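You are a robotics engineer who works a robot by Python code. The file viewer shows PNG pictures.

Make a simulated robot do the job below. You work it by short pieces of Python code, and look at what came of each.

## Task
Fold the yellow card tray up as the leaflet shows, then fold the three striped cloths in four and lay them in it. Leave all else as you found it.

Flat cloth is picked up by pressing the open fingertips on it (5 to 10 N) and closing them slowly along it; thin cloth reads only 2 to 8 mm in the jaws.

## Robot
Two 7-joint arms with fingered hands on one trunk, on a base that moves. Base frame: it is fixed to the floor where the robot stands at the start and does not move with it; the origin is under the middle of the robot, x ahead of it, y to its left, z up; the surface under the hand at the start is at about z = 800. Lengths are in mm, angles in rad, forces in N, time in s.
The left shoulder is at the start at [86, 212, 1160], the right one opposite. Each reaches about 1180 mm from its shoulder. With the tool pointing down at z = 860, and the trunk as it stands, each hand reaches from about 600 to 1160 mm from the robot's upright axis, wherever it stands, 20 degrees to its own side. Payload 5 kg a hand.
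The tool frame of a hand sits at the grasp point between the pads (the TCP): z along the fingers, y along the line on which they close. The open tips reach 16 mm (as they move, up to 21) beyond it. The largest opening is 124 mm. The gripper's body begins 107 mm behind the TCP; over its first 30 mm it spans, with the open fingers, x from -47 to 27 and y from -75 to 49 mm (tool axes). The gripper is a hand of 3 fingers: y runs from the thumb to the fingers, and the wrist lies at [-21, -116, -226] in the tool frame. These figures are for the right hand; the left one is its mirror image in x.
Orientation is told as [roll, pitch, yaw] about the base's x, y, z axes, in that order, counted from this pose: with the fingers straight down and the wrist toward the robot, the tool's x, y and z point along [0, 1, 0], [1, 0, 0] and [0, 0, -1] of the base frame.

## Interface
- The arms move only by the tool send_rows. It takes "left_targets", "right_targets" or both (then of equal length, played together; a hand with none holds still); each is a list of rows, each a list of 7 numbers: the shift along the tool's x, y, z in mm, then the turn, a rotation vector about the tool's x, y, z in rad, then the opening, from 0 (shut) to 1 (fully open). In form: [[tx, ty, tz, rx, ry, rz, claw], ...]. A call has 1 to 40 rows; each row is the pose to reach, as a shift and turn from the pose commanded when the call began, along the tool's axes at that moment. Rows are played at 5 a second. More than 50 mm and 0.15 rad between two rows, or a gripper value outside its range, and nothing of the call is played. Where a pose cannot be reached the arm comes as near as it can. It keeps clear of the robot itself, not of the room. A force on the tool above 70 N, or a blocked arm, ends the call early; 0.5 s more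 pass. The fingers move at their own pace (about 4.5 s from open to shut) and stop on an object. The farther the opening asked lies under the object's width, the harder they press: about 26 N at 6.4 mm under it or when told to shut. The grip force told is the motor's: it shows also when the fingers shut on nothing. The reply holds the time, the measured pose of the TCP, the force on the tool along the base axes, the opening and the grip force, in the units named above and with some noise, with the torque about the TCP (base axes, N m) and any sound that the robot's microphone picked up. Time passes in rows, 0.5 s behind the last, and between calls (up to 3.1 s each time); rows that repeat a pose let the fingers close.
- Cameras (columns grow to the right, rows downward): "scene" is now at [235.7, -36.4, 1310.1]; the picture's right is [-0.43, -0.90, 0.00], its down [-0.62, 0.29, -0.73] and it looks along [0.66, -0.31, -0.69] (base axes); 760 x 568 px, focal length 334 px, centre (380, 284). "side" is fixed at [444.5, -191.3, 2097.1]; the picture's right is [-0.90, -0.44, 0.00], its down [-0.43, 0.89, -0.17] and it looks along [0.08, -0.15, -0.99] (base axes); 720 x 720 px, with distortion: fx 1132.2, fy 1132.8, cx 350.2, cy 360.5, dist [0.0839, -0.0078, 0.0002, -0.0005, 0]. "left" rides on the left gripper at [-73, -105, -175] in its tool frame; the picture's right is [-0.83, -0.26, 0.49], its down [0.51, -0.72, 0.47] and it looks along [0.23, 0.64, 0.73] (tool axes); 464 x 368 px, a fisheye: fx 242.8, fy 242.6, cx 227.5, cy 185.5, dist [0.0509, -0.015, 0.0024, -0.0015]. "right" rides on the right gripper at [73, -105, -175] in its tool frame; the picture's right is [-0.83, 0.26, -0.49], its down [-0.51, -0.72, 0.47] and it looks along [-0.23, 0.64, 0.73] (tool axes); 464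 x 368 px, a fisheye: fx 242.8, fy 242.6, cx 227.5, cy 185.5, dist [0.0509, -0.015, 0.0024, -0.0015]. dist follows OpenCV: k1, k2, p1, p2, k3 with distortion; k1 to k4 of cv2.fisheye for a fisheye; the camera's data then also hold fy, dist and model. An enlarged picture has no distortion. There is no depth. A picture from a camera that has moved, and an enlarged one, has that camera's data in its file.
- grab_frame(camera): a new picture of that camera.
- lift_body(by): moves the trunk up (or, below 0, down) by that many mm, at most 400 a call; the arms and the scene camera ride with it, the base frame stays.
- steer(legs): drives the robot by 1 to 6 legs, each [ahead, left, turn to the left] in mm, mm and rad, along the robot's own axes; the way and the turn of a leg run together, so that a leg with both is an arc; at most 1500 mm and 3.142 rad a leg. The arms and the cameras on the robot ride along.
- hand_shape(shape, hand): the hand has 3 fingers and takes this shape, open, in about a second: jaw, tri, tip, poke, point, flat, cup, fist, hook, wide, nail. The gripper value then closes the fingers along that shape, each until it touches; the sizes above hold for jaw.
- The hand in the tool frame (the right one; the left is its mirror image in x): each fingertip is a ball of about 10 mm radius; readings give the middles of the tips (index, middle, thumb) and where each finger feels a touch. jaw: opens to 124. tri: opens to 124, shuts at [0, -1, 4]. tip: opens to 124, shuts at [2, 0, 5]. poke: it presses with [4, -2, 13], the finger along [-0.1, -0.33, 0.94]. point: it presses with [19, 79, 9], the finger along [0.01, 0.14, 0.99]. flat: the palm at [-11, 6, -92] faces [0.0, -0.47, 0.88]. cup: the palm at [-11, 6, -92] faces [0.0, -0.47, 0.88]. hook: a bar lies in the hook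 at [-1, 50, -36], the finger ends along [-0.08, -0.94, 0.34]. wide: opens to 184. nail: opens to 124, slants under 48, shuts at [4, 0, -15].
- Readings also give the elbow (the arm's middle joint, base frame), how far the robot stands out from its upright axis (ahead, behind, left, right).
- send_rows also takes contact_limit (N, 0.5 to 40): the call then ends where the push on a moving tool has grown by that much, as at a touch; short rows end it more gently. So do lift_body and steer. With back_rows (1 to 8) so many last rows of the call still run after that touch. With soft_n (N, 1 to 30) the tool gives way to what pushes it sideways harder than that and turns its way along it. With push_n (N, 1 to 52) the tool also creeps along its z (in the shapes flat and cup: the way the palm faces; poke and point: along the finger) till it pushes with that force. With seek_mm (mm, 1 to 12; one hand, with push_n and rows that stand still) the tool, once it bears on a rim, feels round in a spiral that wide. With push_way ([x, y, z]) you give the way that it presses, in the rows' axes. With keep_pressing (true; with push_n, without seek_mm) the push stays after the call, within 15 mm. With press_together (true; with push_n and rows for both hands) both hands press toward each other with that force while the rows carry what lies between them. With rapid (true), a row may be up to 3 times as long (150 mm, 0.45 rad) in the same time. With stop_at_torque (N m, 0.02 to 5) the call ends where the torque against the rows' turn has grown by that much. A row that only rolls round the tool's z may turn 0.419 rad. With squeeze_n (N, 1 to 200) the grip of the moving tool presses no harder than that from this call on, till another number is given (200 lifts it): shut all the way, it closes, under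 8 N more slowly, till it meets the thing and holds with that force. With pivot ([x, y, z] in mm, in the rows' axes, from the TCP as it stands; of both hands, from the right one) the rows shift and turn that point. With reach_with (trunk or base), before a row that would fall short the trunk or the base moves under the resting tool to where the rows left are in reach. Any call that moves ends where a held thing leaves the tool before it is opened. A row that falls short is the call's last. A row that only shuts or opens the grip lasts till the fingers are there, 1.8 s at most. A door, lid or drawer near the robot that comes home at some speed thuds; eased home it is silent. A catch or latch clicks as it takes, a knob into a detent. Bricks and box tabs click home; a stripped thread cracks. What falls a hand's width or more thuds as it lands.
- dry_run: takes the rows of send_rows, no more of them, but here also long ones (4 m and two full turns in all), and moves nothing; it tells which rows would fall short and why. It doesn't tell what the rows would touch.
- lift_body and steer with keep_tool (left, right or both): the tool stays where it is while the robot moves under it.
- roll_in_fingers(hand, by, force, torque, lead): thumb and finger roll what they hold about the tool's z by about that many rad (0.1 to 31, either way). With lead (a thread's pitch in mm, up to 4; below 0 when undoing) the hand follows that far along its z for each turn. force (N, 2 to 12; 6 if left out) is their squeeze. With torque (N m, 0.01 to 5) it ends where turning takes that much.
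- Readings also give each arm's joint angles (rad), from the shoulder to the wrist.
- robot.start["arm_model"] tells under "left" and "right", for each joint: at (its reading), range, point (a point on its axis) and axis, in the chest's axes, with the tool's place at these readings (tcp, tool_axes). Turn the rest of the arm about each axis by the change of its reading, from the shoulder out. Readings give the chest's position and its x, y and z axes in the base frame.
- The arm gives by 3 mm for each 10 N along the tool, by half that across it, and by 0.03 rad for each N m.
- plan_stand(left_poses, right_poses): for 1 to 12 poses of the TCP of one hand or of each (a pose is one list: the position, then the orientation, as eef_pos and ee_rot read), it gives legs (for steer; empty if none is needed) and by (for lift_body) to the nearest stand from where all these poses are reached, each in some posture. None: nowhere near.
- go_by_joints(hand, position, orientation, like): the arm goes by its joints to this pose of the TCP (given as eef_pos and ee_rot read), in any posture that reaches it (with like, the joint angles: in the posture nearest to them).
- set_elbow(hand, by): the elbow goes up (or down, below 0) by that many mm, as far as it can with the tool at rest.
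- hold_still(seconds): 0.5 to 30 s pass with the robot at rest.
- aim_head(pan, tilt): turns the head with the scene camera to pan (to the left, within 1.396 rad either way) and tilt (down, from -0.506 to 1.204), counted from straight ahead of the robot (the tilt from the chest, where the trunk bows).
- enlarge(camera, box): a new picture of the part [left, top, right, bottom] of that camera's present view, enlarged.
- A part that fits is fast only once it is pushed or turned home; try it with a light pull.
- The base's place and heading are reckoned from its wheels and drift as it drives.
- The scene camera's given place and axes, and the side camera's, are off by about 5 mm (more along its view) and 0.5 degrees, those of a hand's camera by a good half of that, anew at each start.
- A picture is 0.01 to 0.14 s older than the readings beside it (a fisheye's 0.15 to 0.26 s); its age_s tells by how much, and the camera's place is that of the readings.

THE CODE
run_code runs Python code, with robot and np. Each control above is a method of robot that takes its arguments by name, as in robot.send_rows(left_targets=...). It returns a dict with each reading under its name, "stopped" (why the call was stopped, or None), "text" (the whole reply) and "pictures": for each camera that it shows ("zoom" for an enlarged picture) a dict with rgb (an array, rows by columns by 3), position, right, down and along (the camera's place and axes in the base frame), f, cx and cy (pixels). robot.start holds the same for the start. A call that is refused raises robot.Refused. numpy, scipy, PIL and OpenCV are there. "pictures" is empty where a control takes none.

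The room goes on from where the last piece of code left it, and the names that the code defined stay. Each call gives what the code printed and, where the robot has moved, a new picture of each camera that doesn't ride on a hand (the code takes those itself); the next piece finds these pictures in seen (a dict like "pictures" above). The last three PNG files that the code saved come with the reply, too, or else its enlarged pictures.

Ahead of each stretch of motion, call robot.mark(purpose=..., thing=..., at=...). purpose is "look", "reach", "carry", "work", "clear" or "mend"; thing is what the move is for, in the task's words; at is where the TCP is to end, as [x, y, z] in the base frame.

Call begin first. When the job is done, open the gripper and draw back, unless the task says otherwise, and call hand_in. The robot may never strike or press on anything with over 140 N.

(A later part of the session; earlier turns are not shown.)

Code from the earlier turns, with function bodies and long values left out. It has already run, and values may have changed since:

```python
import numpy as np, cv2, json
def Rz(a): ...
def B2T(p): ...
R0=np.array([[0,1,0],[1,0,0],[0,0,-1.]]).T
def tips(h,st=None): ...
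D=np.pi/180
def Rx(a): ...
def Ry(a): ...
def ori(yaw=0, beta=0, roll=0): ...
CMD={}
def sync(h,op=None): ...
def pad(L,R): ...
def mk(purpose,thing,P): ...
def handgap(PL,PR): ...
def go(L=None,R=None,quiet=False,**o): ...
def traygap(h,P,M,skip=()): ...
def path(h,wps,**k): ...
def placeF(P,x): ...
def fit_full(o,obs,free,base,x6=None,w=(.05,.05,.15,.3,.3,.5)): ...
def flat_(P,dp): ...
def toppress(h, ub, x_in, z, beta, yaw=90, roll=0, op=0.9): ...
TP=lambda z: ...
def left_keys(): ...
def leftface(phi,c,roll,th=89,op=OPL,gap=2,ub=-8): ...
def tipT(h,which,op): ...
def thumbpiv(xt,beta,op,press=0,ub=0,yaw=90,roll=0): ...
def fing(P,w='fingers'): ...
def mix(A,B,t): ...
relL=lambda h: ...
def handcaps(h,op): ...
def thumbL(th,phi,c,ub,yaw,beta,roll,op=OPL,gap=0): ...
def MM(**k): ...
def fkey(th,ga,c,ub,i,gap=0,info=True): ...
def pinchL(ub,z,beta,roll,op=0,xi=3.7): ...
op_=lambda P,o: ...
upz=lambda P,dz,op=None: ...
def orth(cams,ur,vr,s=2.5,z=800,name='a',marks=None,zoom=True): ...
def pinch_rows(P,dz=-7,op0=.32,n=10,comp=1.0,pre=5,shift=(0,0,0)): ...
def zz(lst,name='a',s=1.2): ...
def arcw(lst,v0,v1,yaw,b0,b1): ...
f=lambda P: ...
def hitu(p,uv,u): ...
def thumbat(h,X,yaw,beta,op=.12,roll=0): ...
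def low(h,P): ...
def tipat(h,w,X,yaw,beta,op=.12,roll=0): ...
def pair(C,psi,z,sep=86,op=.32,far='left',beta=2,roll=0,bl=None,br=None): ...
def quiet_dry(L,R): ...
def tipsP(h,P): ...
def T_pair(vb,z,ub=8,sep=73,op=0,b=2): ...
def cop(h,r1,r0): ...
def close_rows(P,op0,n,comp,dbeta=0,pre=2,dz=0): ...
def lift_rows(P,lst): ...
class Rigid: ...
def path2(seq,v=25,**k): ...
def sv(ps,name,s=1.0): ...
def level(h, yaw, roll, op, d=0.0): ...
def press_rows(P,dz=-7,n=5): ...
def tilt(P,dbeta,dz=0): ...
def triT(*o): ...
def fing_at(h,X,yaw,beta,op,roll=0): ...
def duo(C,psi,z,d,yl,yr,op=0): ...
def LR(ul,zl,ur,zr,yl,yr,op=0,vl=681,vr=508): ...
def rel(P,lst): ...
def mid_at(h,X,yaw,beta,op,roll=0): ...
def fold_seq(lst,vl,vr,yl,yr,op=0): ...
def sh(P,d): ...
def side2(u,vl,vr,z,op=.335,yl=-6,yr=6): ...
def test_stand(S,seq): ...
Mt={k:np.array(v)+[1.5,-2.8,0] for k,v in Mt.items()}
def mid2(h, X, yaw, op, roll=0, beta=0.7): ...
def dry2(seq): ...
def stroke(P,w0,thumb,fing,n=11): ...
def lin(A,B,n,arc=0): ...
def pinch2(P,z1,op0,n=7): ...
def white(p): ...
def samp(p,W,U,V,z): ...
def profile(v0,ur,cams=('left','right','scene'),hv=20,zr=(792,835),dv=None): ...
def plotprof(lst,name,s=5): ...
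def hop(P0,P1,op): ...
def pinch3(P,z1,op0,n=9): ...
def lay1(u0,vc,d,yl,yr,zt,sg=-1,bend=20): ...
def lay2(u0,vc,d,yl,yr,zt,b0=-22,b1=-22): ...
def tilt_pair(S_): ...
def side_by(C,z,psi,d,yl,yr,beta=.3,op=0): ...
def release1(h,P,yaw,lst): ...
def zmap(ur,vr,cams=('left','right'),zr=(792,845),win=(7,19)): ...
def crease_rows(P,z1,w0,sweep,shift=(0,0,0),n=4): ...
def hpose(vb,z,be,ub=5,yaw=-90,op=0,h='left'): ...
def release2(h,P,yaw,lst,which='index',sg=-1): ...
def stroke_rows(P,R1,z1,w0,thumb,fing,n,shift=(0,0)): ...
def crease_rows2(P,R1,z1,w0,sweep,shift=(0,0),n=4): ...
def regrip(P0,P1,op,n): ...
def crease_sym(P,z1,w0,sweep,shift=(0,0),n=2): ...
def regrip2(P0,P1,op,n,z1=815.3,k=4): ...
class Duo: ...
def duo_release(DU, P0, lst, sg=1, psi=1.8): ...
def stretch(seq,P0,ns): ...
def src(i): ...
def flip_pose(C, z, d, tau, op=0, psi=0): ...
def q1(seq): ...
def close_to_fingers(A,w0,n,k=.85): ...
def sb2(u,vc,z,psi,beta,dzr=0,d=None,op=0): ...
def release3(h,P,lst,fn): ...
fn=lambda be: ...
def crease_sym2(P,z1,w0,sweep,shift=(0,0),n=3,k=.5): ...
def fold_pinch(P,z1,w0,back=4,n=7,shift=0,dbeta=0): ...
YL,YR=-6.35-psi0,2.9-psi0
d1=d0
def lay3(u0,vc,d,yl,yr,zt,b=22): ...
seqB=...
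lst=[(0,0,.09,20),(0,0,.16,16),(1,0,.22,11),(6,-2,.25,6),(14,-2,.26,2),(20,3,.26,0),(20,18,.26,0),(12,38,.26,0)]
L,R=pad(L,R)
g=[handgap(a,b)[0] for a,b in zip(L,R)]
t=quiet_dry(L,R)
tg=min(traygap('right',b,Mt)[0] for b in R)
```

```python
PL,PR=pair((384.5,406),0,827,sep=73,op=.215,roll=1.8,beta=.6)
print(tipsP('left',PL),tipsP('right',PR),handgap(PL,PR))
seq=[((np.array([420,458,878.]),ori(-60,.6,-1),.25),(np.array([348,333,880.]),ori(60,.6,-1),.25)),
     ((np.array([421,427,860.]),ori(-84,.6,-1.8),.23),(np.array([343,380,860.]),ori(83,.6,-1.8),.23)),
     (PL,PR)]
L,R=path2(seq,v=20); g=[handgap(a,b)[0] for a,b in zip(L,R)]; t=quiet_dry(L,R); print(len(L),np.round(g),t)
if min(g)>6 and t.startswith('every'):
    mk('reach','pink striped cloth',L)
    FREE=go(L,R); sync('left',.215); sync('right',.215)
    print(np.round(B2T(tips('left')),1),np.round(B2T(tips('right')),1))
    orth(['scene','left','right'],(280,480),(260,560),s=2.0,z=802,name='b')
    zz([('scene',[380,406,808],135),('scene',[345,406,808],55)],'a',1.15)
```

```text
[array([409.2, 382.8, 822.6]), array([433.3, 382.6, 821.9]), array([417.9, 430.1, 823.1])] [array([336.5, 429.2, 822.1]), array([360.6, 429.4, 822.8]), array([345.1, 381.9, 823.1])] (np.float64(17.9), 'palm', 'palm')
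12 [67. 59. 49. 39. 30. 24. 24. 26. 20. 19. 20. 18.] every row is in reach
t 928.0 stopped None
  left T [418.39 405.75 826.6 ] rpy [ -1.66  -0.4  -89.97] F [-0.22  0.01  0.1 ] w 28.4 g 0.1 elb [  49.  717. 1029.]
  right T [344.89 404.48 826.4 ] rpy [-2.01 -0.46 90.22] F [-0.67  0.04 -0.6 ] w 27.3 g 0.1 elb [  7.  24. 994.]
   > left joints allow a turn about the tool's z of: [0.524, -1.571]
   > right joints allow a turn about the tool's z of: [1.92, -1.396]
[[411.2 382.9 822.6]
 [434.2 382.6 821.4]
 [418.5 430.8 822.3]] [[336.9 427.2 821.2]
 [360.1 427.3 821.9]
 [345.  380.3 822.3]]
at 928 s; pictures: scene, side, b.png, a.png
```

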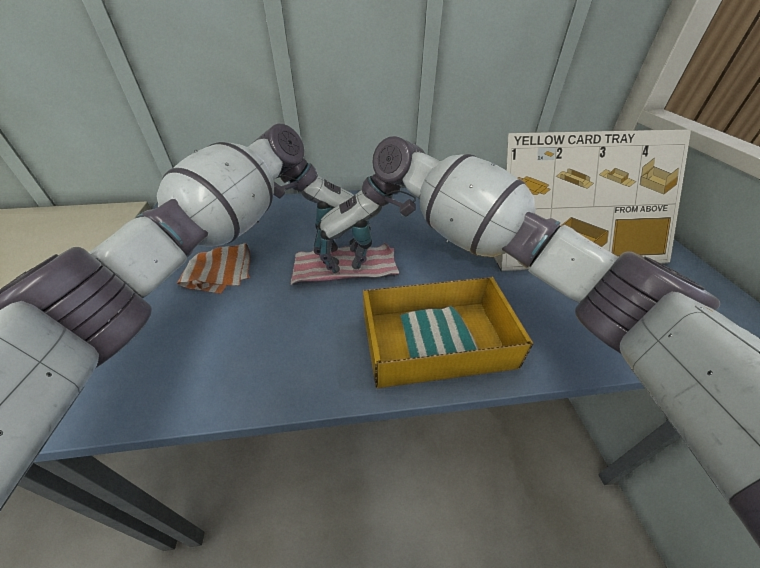

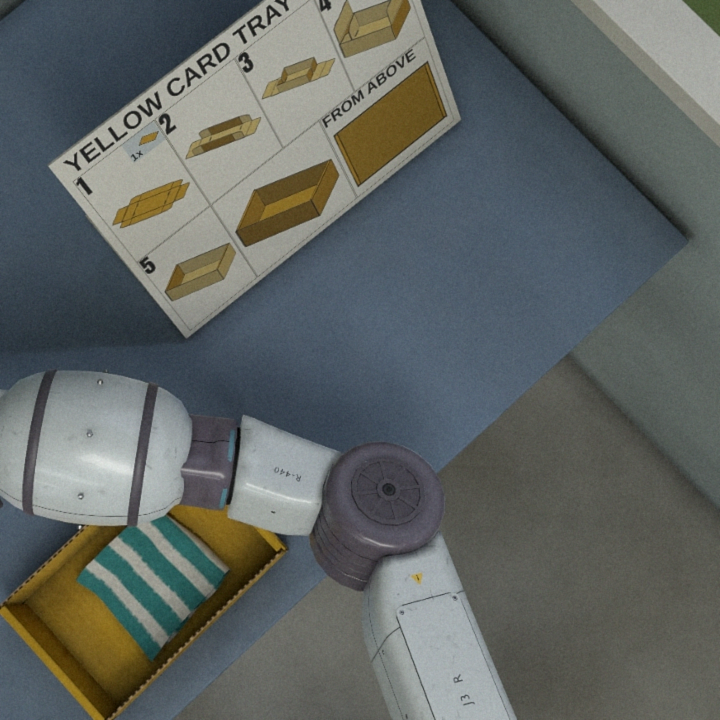

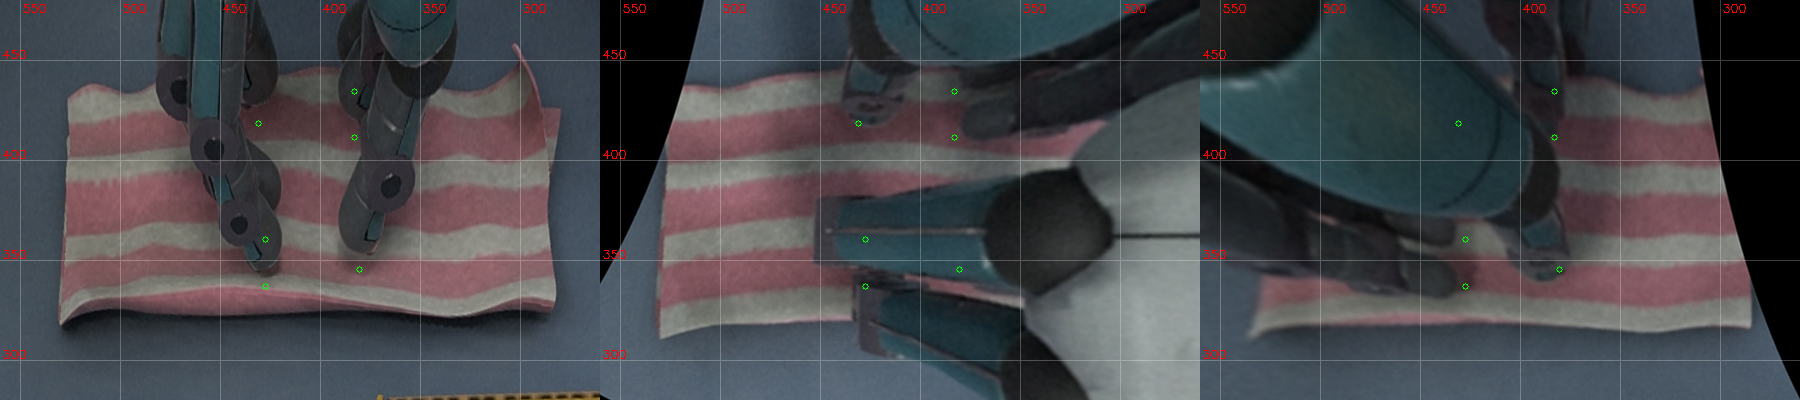

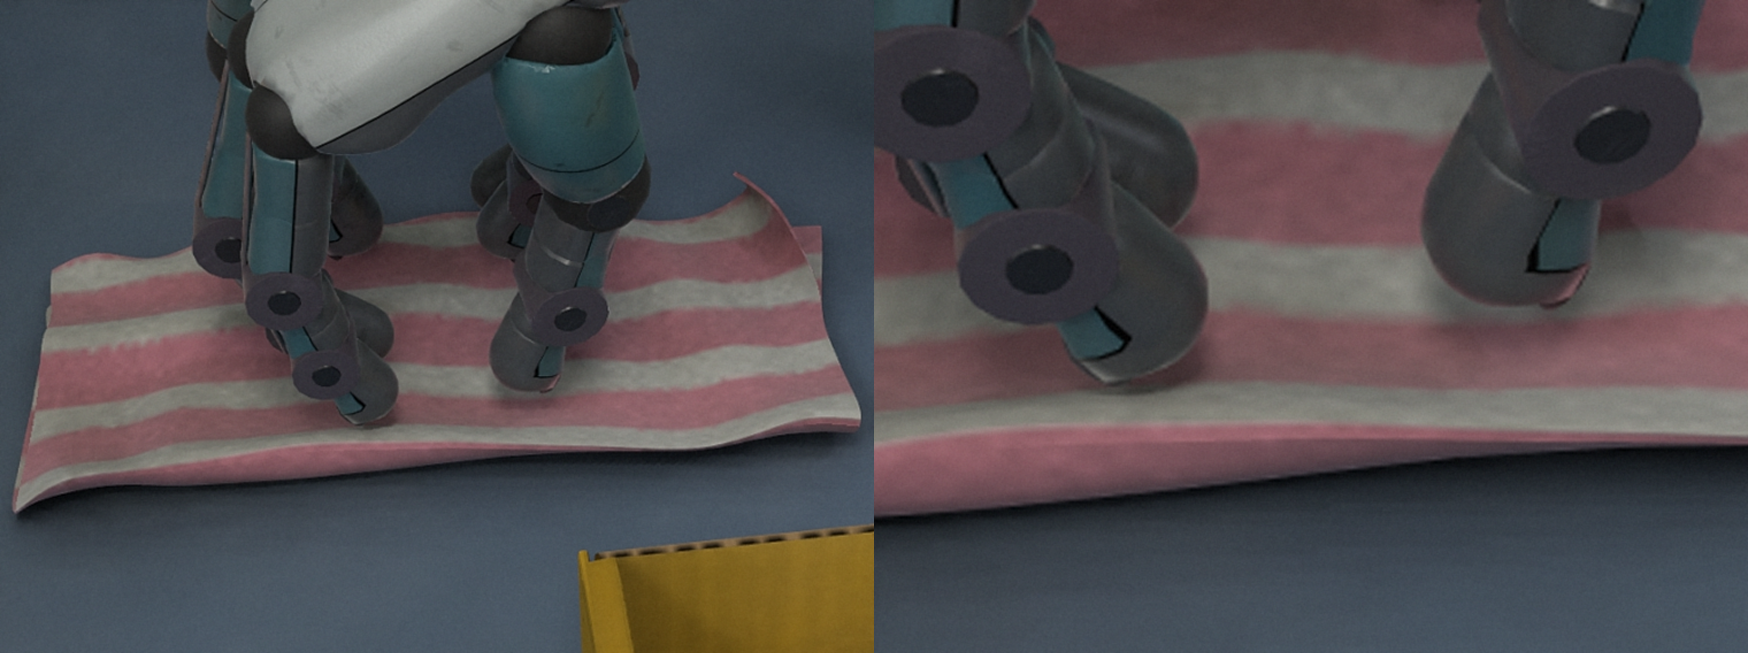

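```python
L=crease_sym(CMD['left'],815.5,27,8,(-7,0)); R=crease_sym(CMD['right'],815.5,27,8,(-7,1.5)); oL,oR=L[-1][2],R[-1][2]
mk('work','pink striped cloth',L)
r=go(L,R,push_n=7); sync('left',oL); sync('right',oR)
orth(['scene','left','right'],(280,480),(260,560),s=2.0,z=802,name='b')
zz([('scene',[380,406,808],135),('scene',[345,406,808],55)],'a',1.15)
zz([('left',[400,406,808],60),('right',[345,406,808],60)],'c',1.4)
```

```text
t 931.4 stopped stopped in row 10 (right hand): the held thing left the tool; the commanded pose is now the measured one
  left T [411.63 405.04 822.9 ] rpy [ -1.6   -0.69 -89.86] F [-0.22  0.01 -0.1 ] w 16.5 g 0.1 elb [  45.  725. 1021.]
  right T [339.28 406.65 822.  ] rpy [-2.01 -0.46 90.11] F [-0.18 -0.08 -0.9 ] w 17.1 g 0.1 elb [  4.  22. 988.]
   > left joints allow a turn about the tool's z of: [0.524, -1.571]
   > right joints allow a turn about the tool's z of: [1.92, -1.396]
   > stopped in row 10 (right hand): the held thing left the tool; the commanded pose is now the measured one
at 931 s; pictures: scene, side, b.png, a.png, c.png
```

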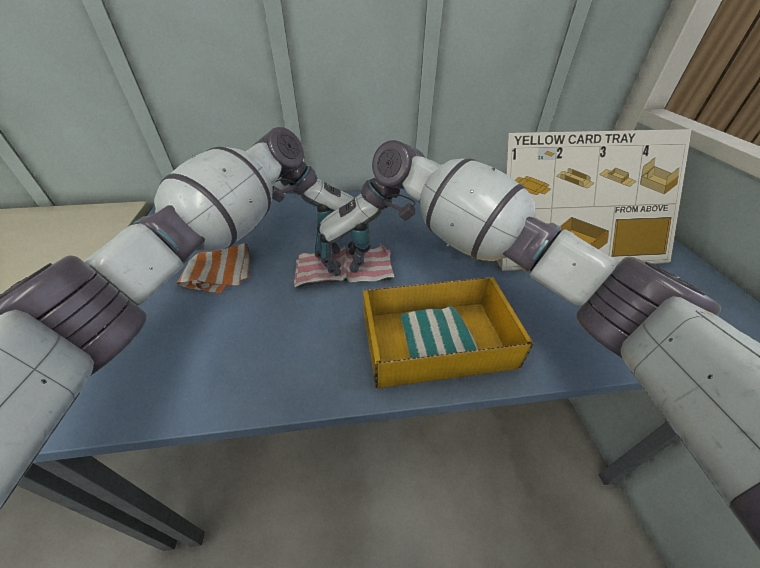

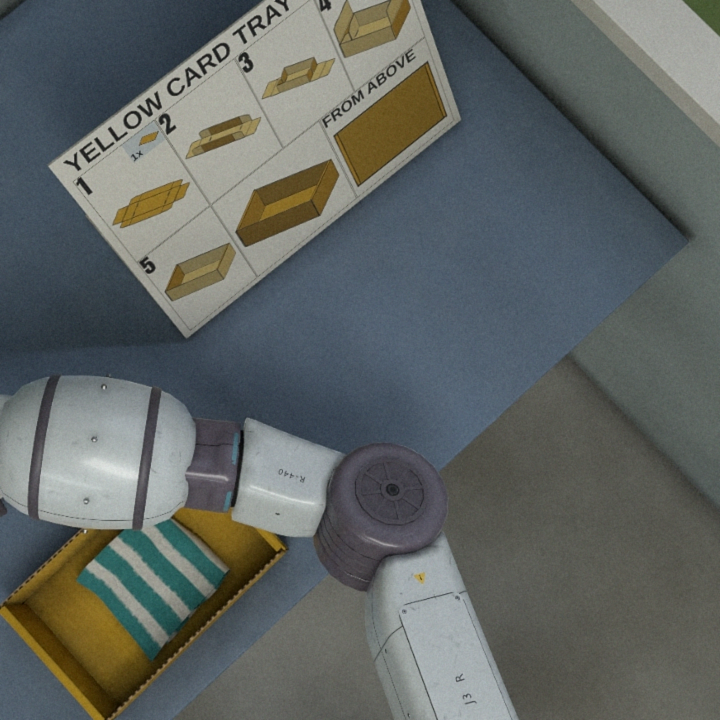

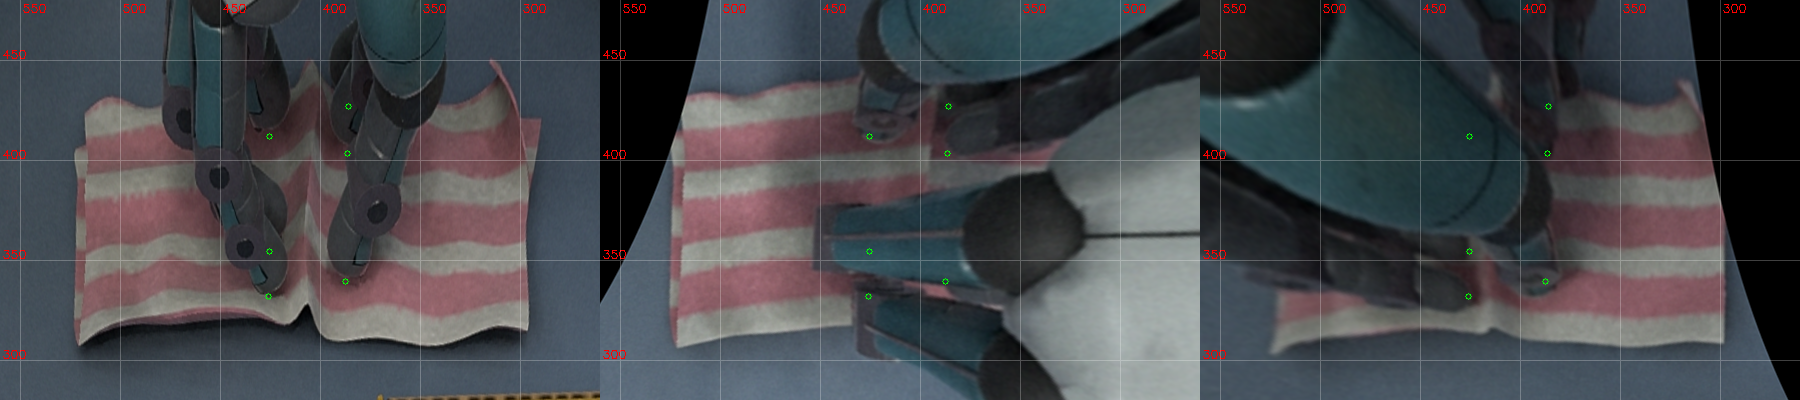

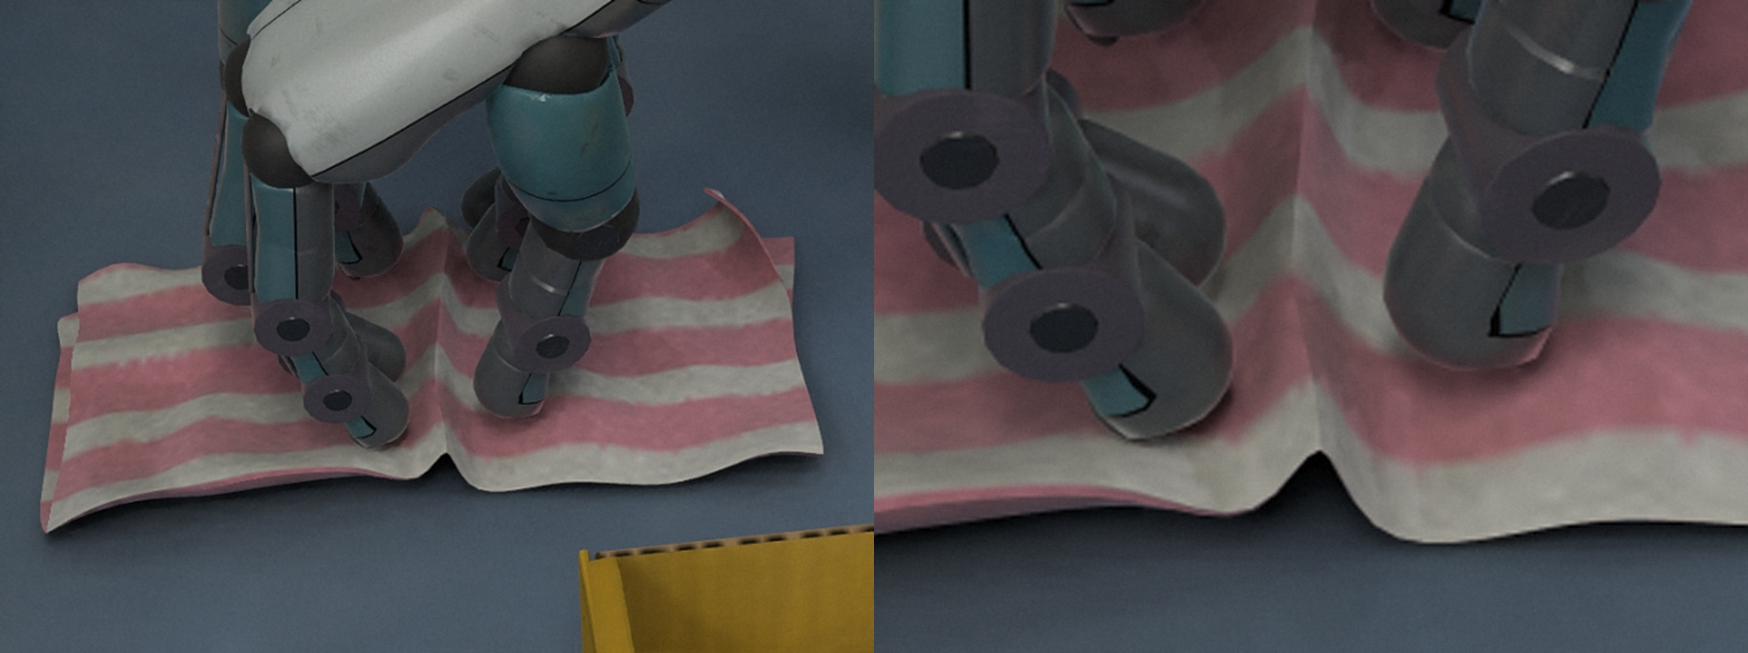

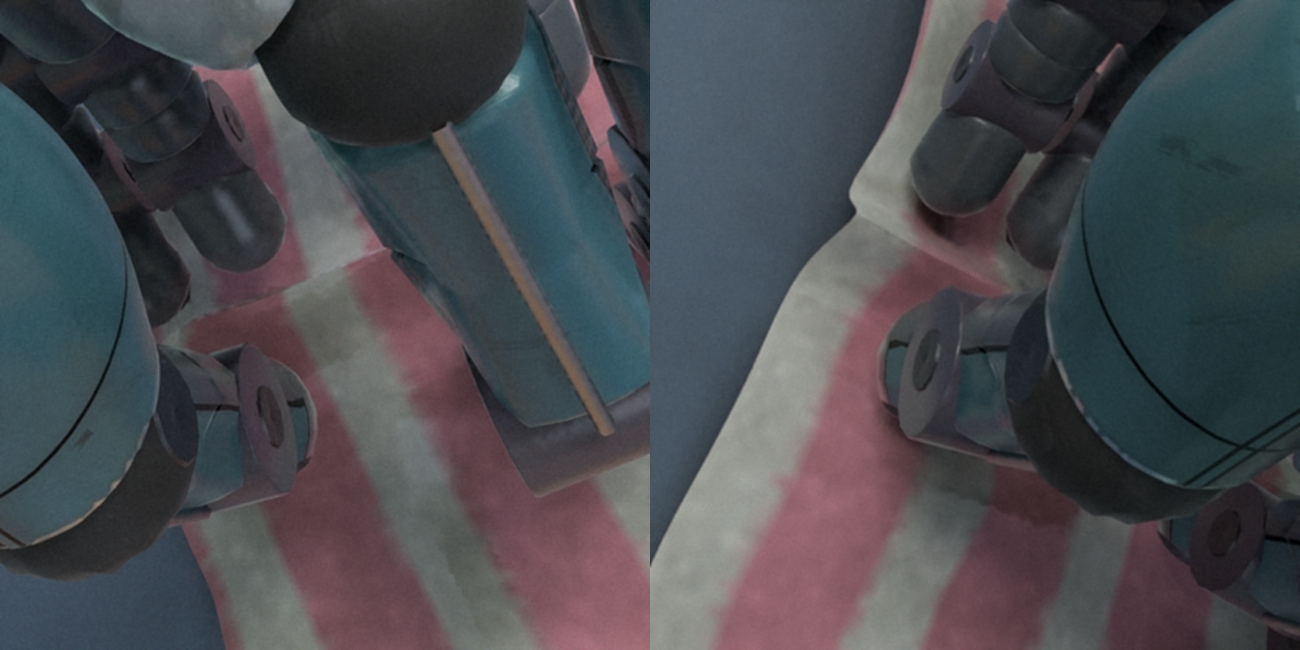

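```python
zz([('side',[90,260,805],70),('scene',[150,260,810],90)],'a',1.25)
orth(['side','scene'],(40,220),(120,370),s=3.6,z=805,name='b')
```

```text
at 931 s; pictures: a.png, b.png
```

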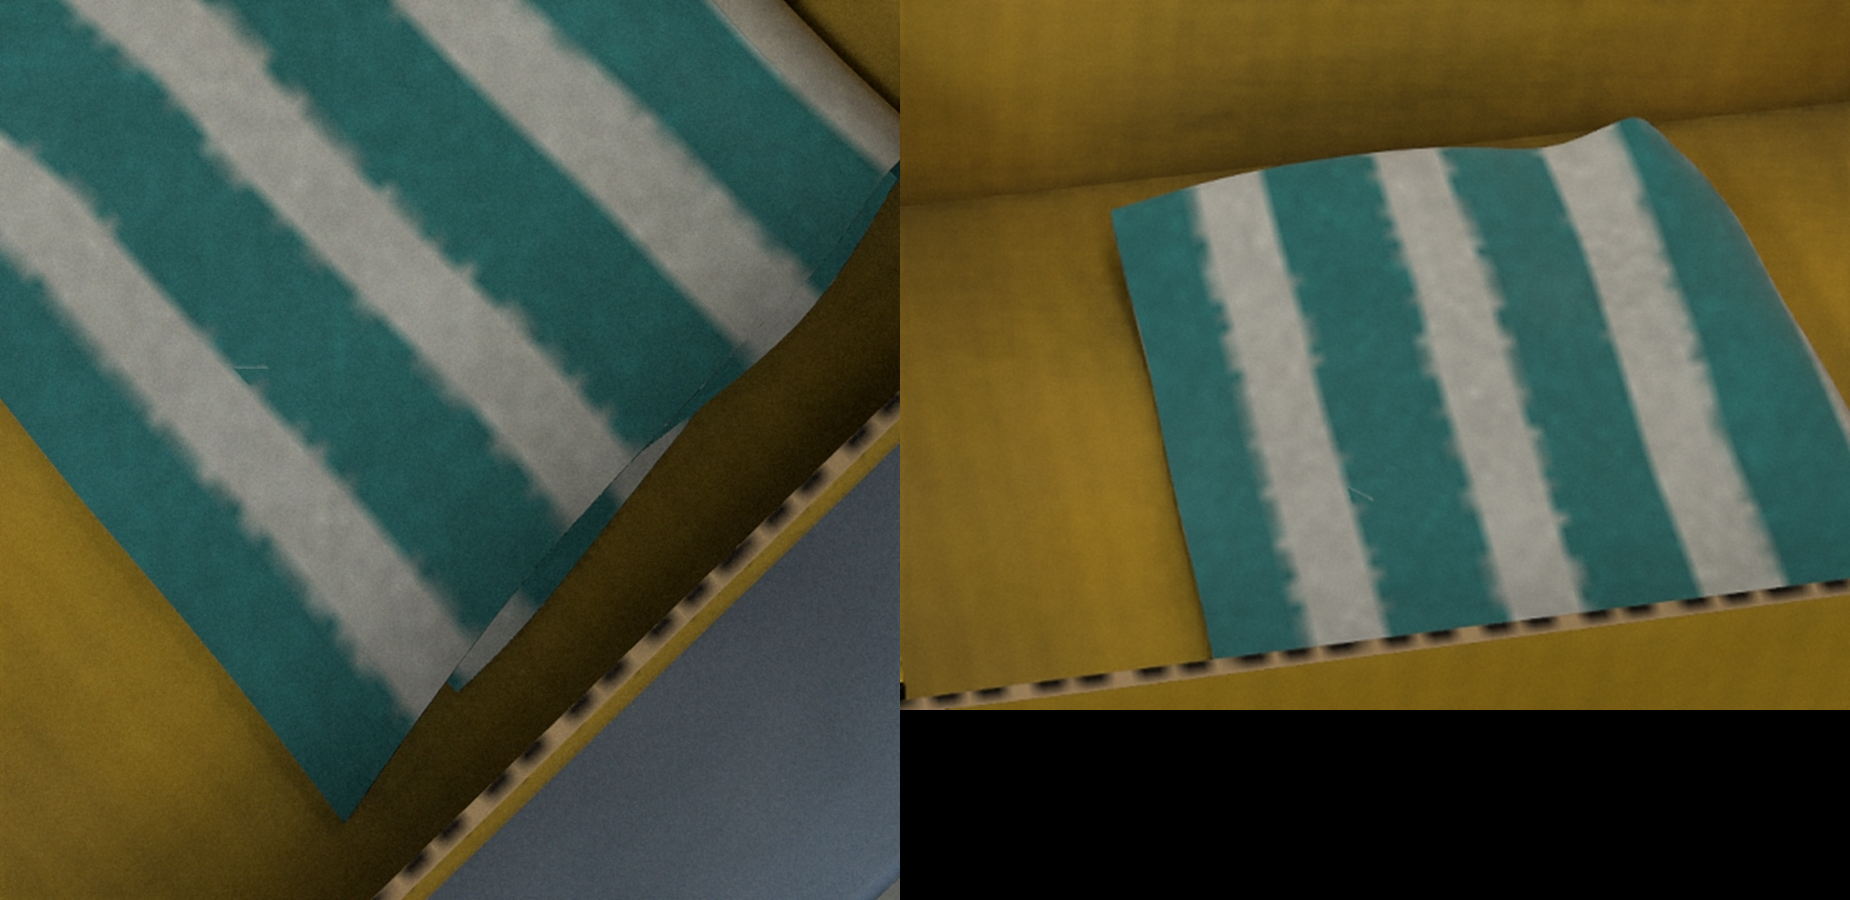

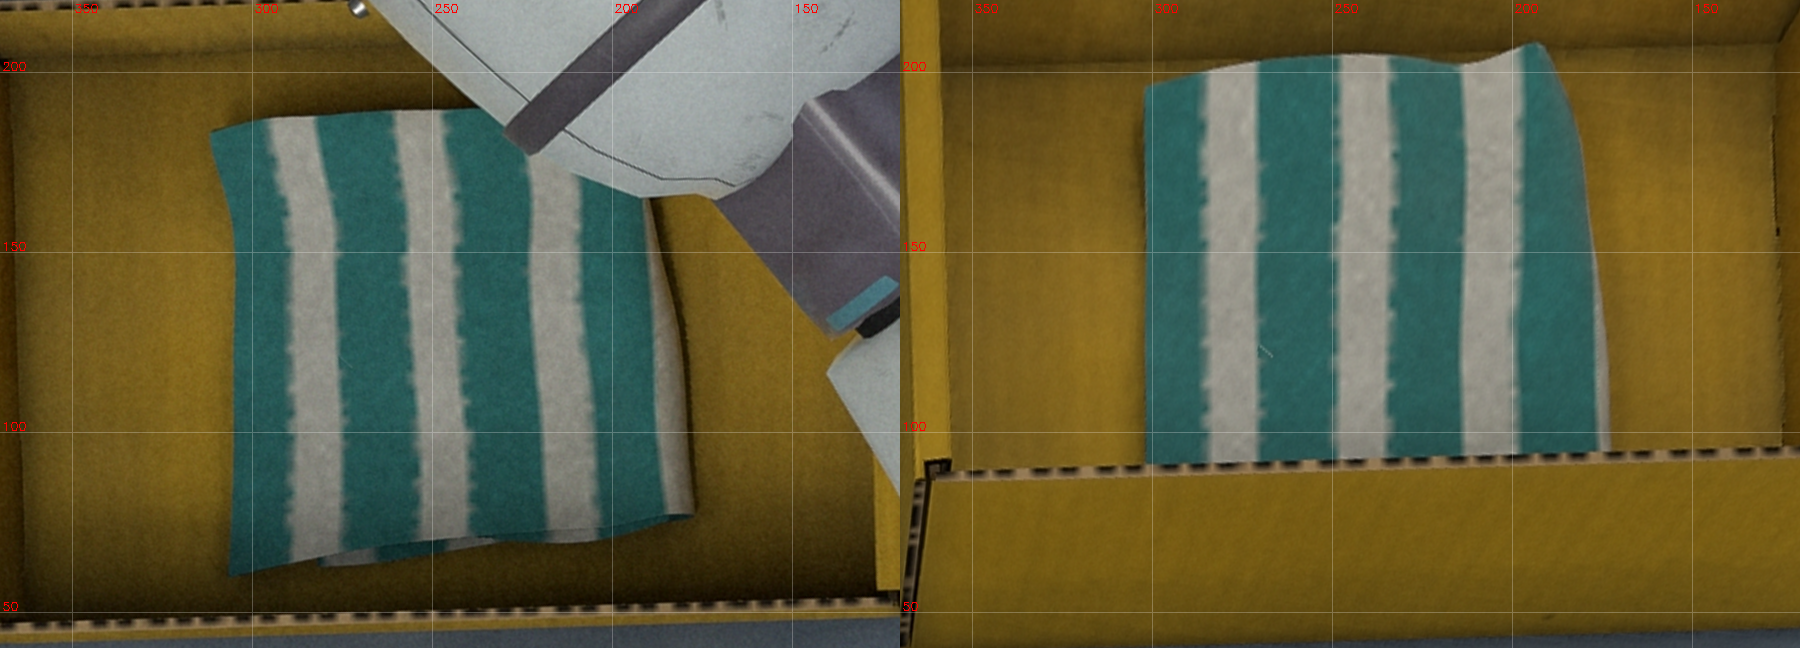

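```python
PL,PR=pair((377,405.7),-0.7,816,sep=72,op=.41,roll=1.8,beta=.6)
L=regrip2(CMD['left'],PL,.41,11,k=5); R=regrip2(CMD['right'],PR,.41,11,k=5)
L[:6]=[upz(p,z) for p,z in zip(L[:6],(2,4,5,5,4,3))]; R[:6]=[upz(p,z) for p,z in zip(R[:6],(2,4,5,5,4,3))]
print(tipsP('left',L[8]),tipsP('right',R[8]),min(handgap(a,b)[0] for a,b in zip(L,R)))
mk('reach','pink striped cloth',L[:6])
r=go(L[:6],R[:6],quiet=True); print(r['left_width'],r['right_width'])
mk('work','pink striped cloth',L)
r=go(L[6:],R[6:],push_n=9); CMD['left']=op_(CMD['left'],0); CMD['right']=op_(CMD['right'],0); print(r['left_fingertips'],r['right_fingertips'])
orth(['scene','left','right'],(280,480),(260,560),s=2.0,z=802,name='b')
zz([('scene',[375,406,808],135),('scene',[340,406,815],55)],'a',1.15)
```

```text
[array([400.7, 370.3, 810.7]), array([424.9, 369.6, 809.9]), array([410.3, 441.3, 810.9])] [array([329.9, 441.3, 810.1]), array([354.1, 441.5, 810.9]), array([337.7, 370.2, 810.9])] 16.9
47.0 48.1
t 937.1 stopped None
  left T [408.98 404.89 814.5 ] rpy [ -1.72  -0.92 -90.83] F [-0.08 -0.58  9.7 ] w 11.3 g 25.6 elb [  44.  719. 1016.]
  right T [336.79 406.89 813.  ] rpy [-1.72 -0.97 89.14] F [0.28 0.88 9.1 ] w 11.6 g 26.1 elb [  1.  23. 980.]
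   > left_mean force: [-0.41, -0.15, 8.82]
   > right_mean force: [0.11, 0.34, 9.08]
   > left joints allow a turn about the tool's z of: [0.524, -1.571]
   > right joints allow a turn about the tool's z of: [1.92, -1.396]
[[-8.6, 11.8, 3.5], [15.1, 12.6, 3.3], [-2.3, -8.1, 0.5]] [[8.0, 12.0, 2.5], [-16.2, 14.7, 3.3], [1.1, -8.5, 1.9]]
at 937 s; pictures: scene, side, b.png, a.png
```

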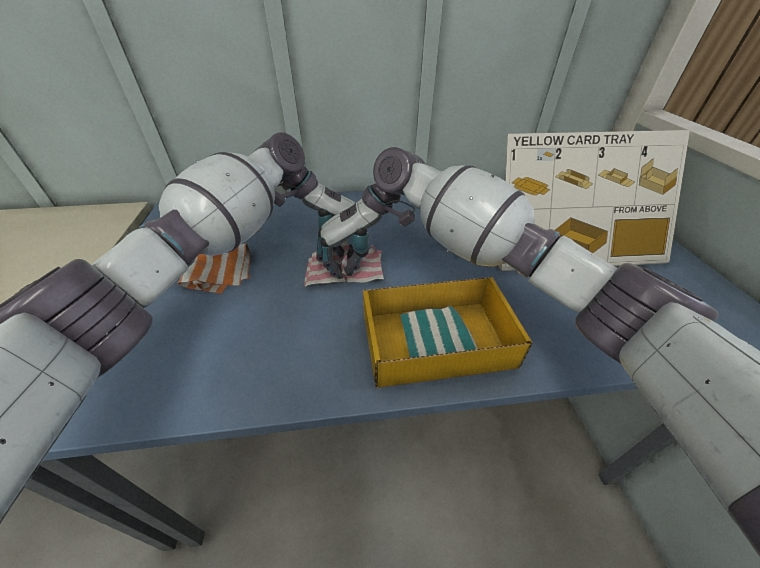

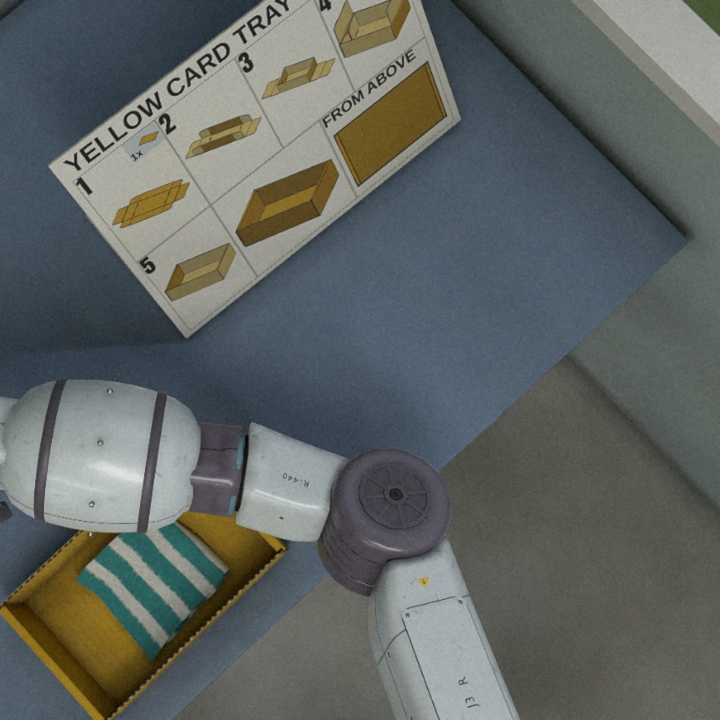

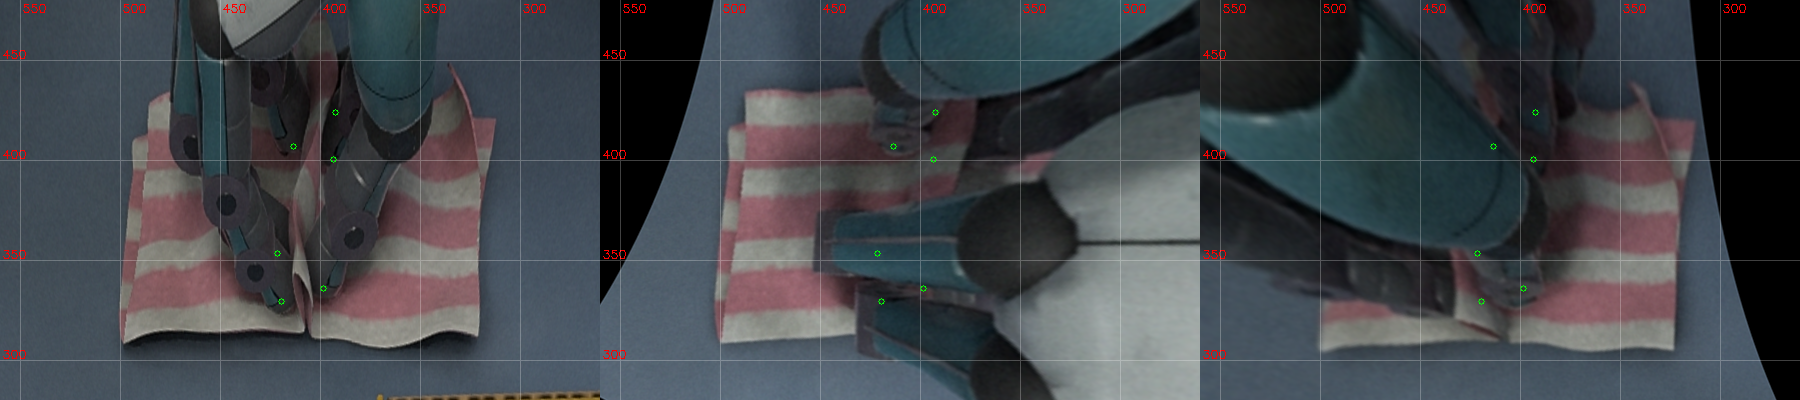

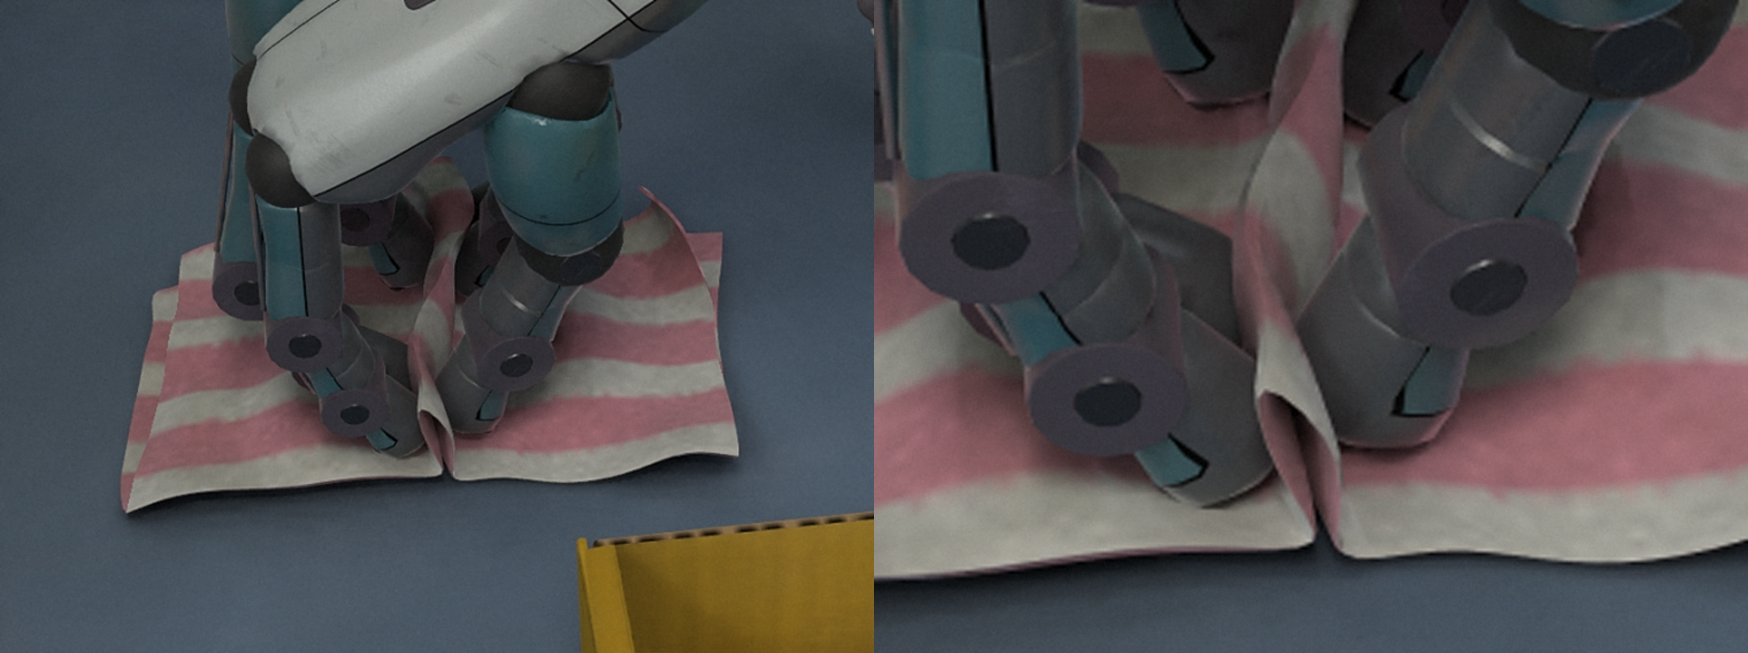

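```python
L=[upz(CMD['left'],z) for z in (6,14,24)]; R=[upz(CMD['right'],z) for z in (6,14,24)]
GD=Duo((CMD['left'][0],Rz(-90.8*D)@Ry(-.6*D)@Rx(-1.75*D)@R0,0),(CMD['right'][0],Rz(89.2*D)@Ry(-.6*D)@Rx(-1.75*D)@R0,0)); print(GD.C,GD.psi,GD.sep)
for tau in (-10,-15,-20):
    for vb in (25,32,40):
        P=GD.tray(vb,836,tau,-3); print(tau,vb,traygap('left',P[0],Mt,skip=('floor',)),traygap('right',P[1],Mt,skip=('floor',)),handgap(*P)[0])
lay=[GD.tray(-88,960,-18,-3),GD.tray(-84,922,-22,-3),GD.tray(-62,908,-24,-3),GD.tray(-28,884,-22,-3),GD.tray(6,855,-17,-3),GD.tray(33,836,-12,-3)]
seq=[GD.at(GD.C+[0,0,70],GD.psi),GD.at([345,385,965],0),GD.at([250,300,1008],1),GD.tray(-70,1005,-6,15)]
print(q1(seq+lay))
for s in lay: print(traygap('left',s[0],Mt,skip=('floor',)),traygap('right',s[1],Mt,skip=('floor',)))
```

```text
[372.88 405.89 813.75] -1.588847896684384 72.21772635579163
-10 25 (16.6, 'middle1', 'far') (19.5, 'index0', 'near') 16.7
-10 32 (11.6, 'thumb1', 'Ltop') (13.3, 'middle0', 'Lin') 16.7
-10 40 (4.5, 'thumb1', 'Lin') (5.3, 'middle0', 'Lin') 16.7
-15 25 (12.8, 'thumb1', 'Ltop') (17.9, 'middle0', 'Lin') 16.7
-15 32 (6.0, 'thumb1', 'Ltop') (10.9, 'middle0', 'Lin') 16.7
-15 40 (-1.6, 'thumb1', 'Ltop') (2.9, 'middle0', 'Lin') 16.7
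-20 25 (7.4, 'thumb1', 'Lin') (15.2, 'middle0', 'Lin') 16.7
-20 32 (0.8, 'thumb1', 'Lin') (8.2, 'middle0', 'Lin') 16.7
-20 40 (-6.3, 'thumb1', 'Lin') (0.2, 'middle0', 'Lin') 16.7
every row is in reach
(78.0, 'middle2', 'Rin') (76.0, 'index2', 'near')
(44.4, 'middle2', 'Rin') (42.7, 'index2', 'near')
(37.3, 'middle2', 'far') (32.6, 'index2', 'near')
(23.9, 'middle2', 'far') (23.2, 'index2', 'near')
(17.4, 'middle1', 'far') (21.0, 'index0', 'near')
(8.3, 'thumb1', 'Ltop') (11.3, 'middle0', 'Lin')
at 937 s; pictures: scene, side
```

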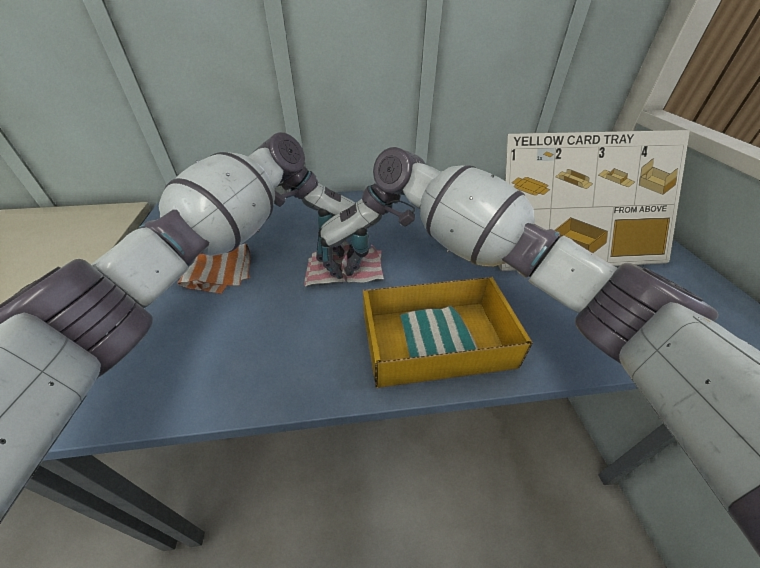

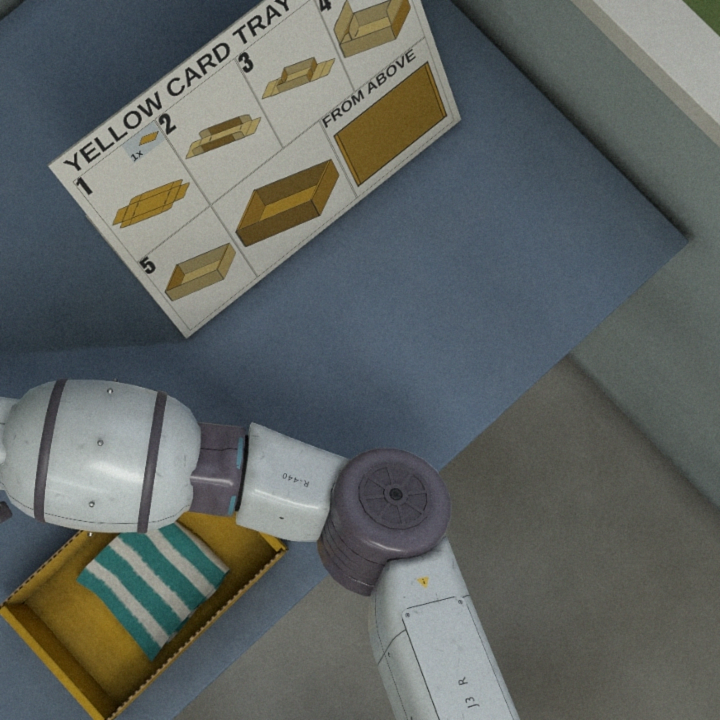

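```python
L2=path('left',[s[0] for s in seq],v=21,start=L[-1]); R2=path('right',[s[1] for s in seq],n=len(L2),start=R[-1])
L+=L2; R+=R2; t=quiet_dry(L,R); print(len(L),len(R),t,min(handgap(a,b)[0] for a,b in zip(L,R)))
if t.startswith('every'):
    mk('carry','pink striped cloth',L)
    r=go(L,R)
    c=(CMD['left'][0]+CMD['right'][0])/2-[0,0,60]
    zz([('scene',c,120),('left',c,110),('right',c,110)],'a',1.15)
    zz([('side',c,130)],'b',1.15)
```

```text
26 26 every row is in reach 16.1
t 942.7 stopped None
  left T [182.76 173.3  998.3 ] rpy [ -2.01  -6.25 -87.05] F [-0.85 -0.04  0.2 ] w 9.6 g 26.0 elb [  57.  699. 1046.]
  right T [ 111.67  171.97 1000.8 ] rpy [-1.78  5.61 92.63] F [ 0.17 -0.14 -1.  ] w 11.3 g 25.9 elb [-169. -204. 1073.]
   > left joints allow a turn about the tool's z of: [2.618, -1.571]
   > right joints allow a turn about the tool's z of: [2.793, -1.396]
at 944 s; pictures: scene, side, a.png, b.png
```

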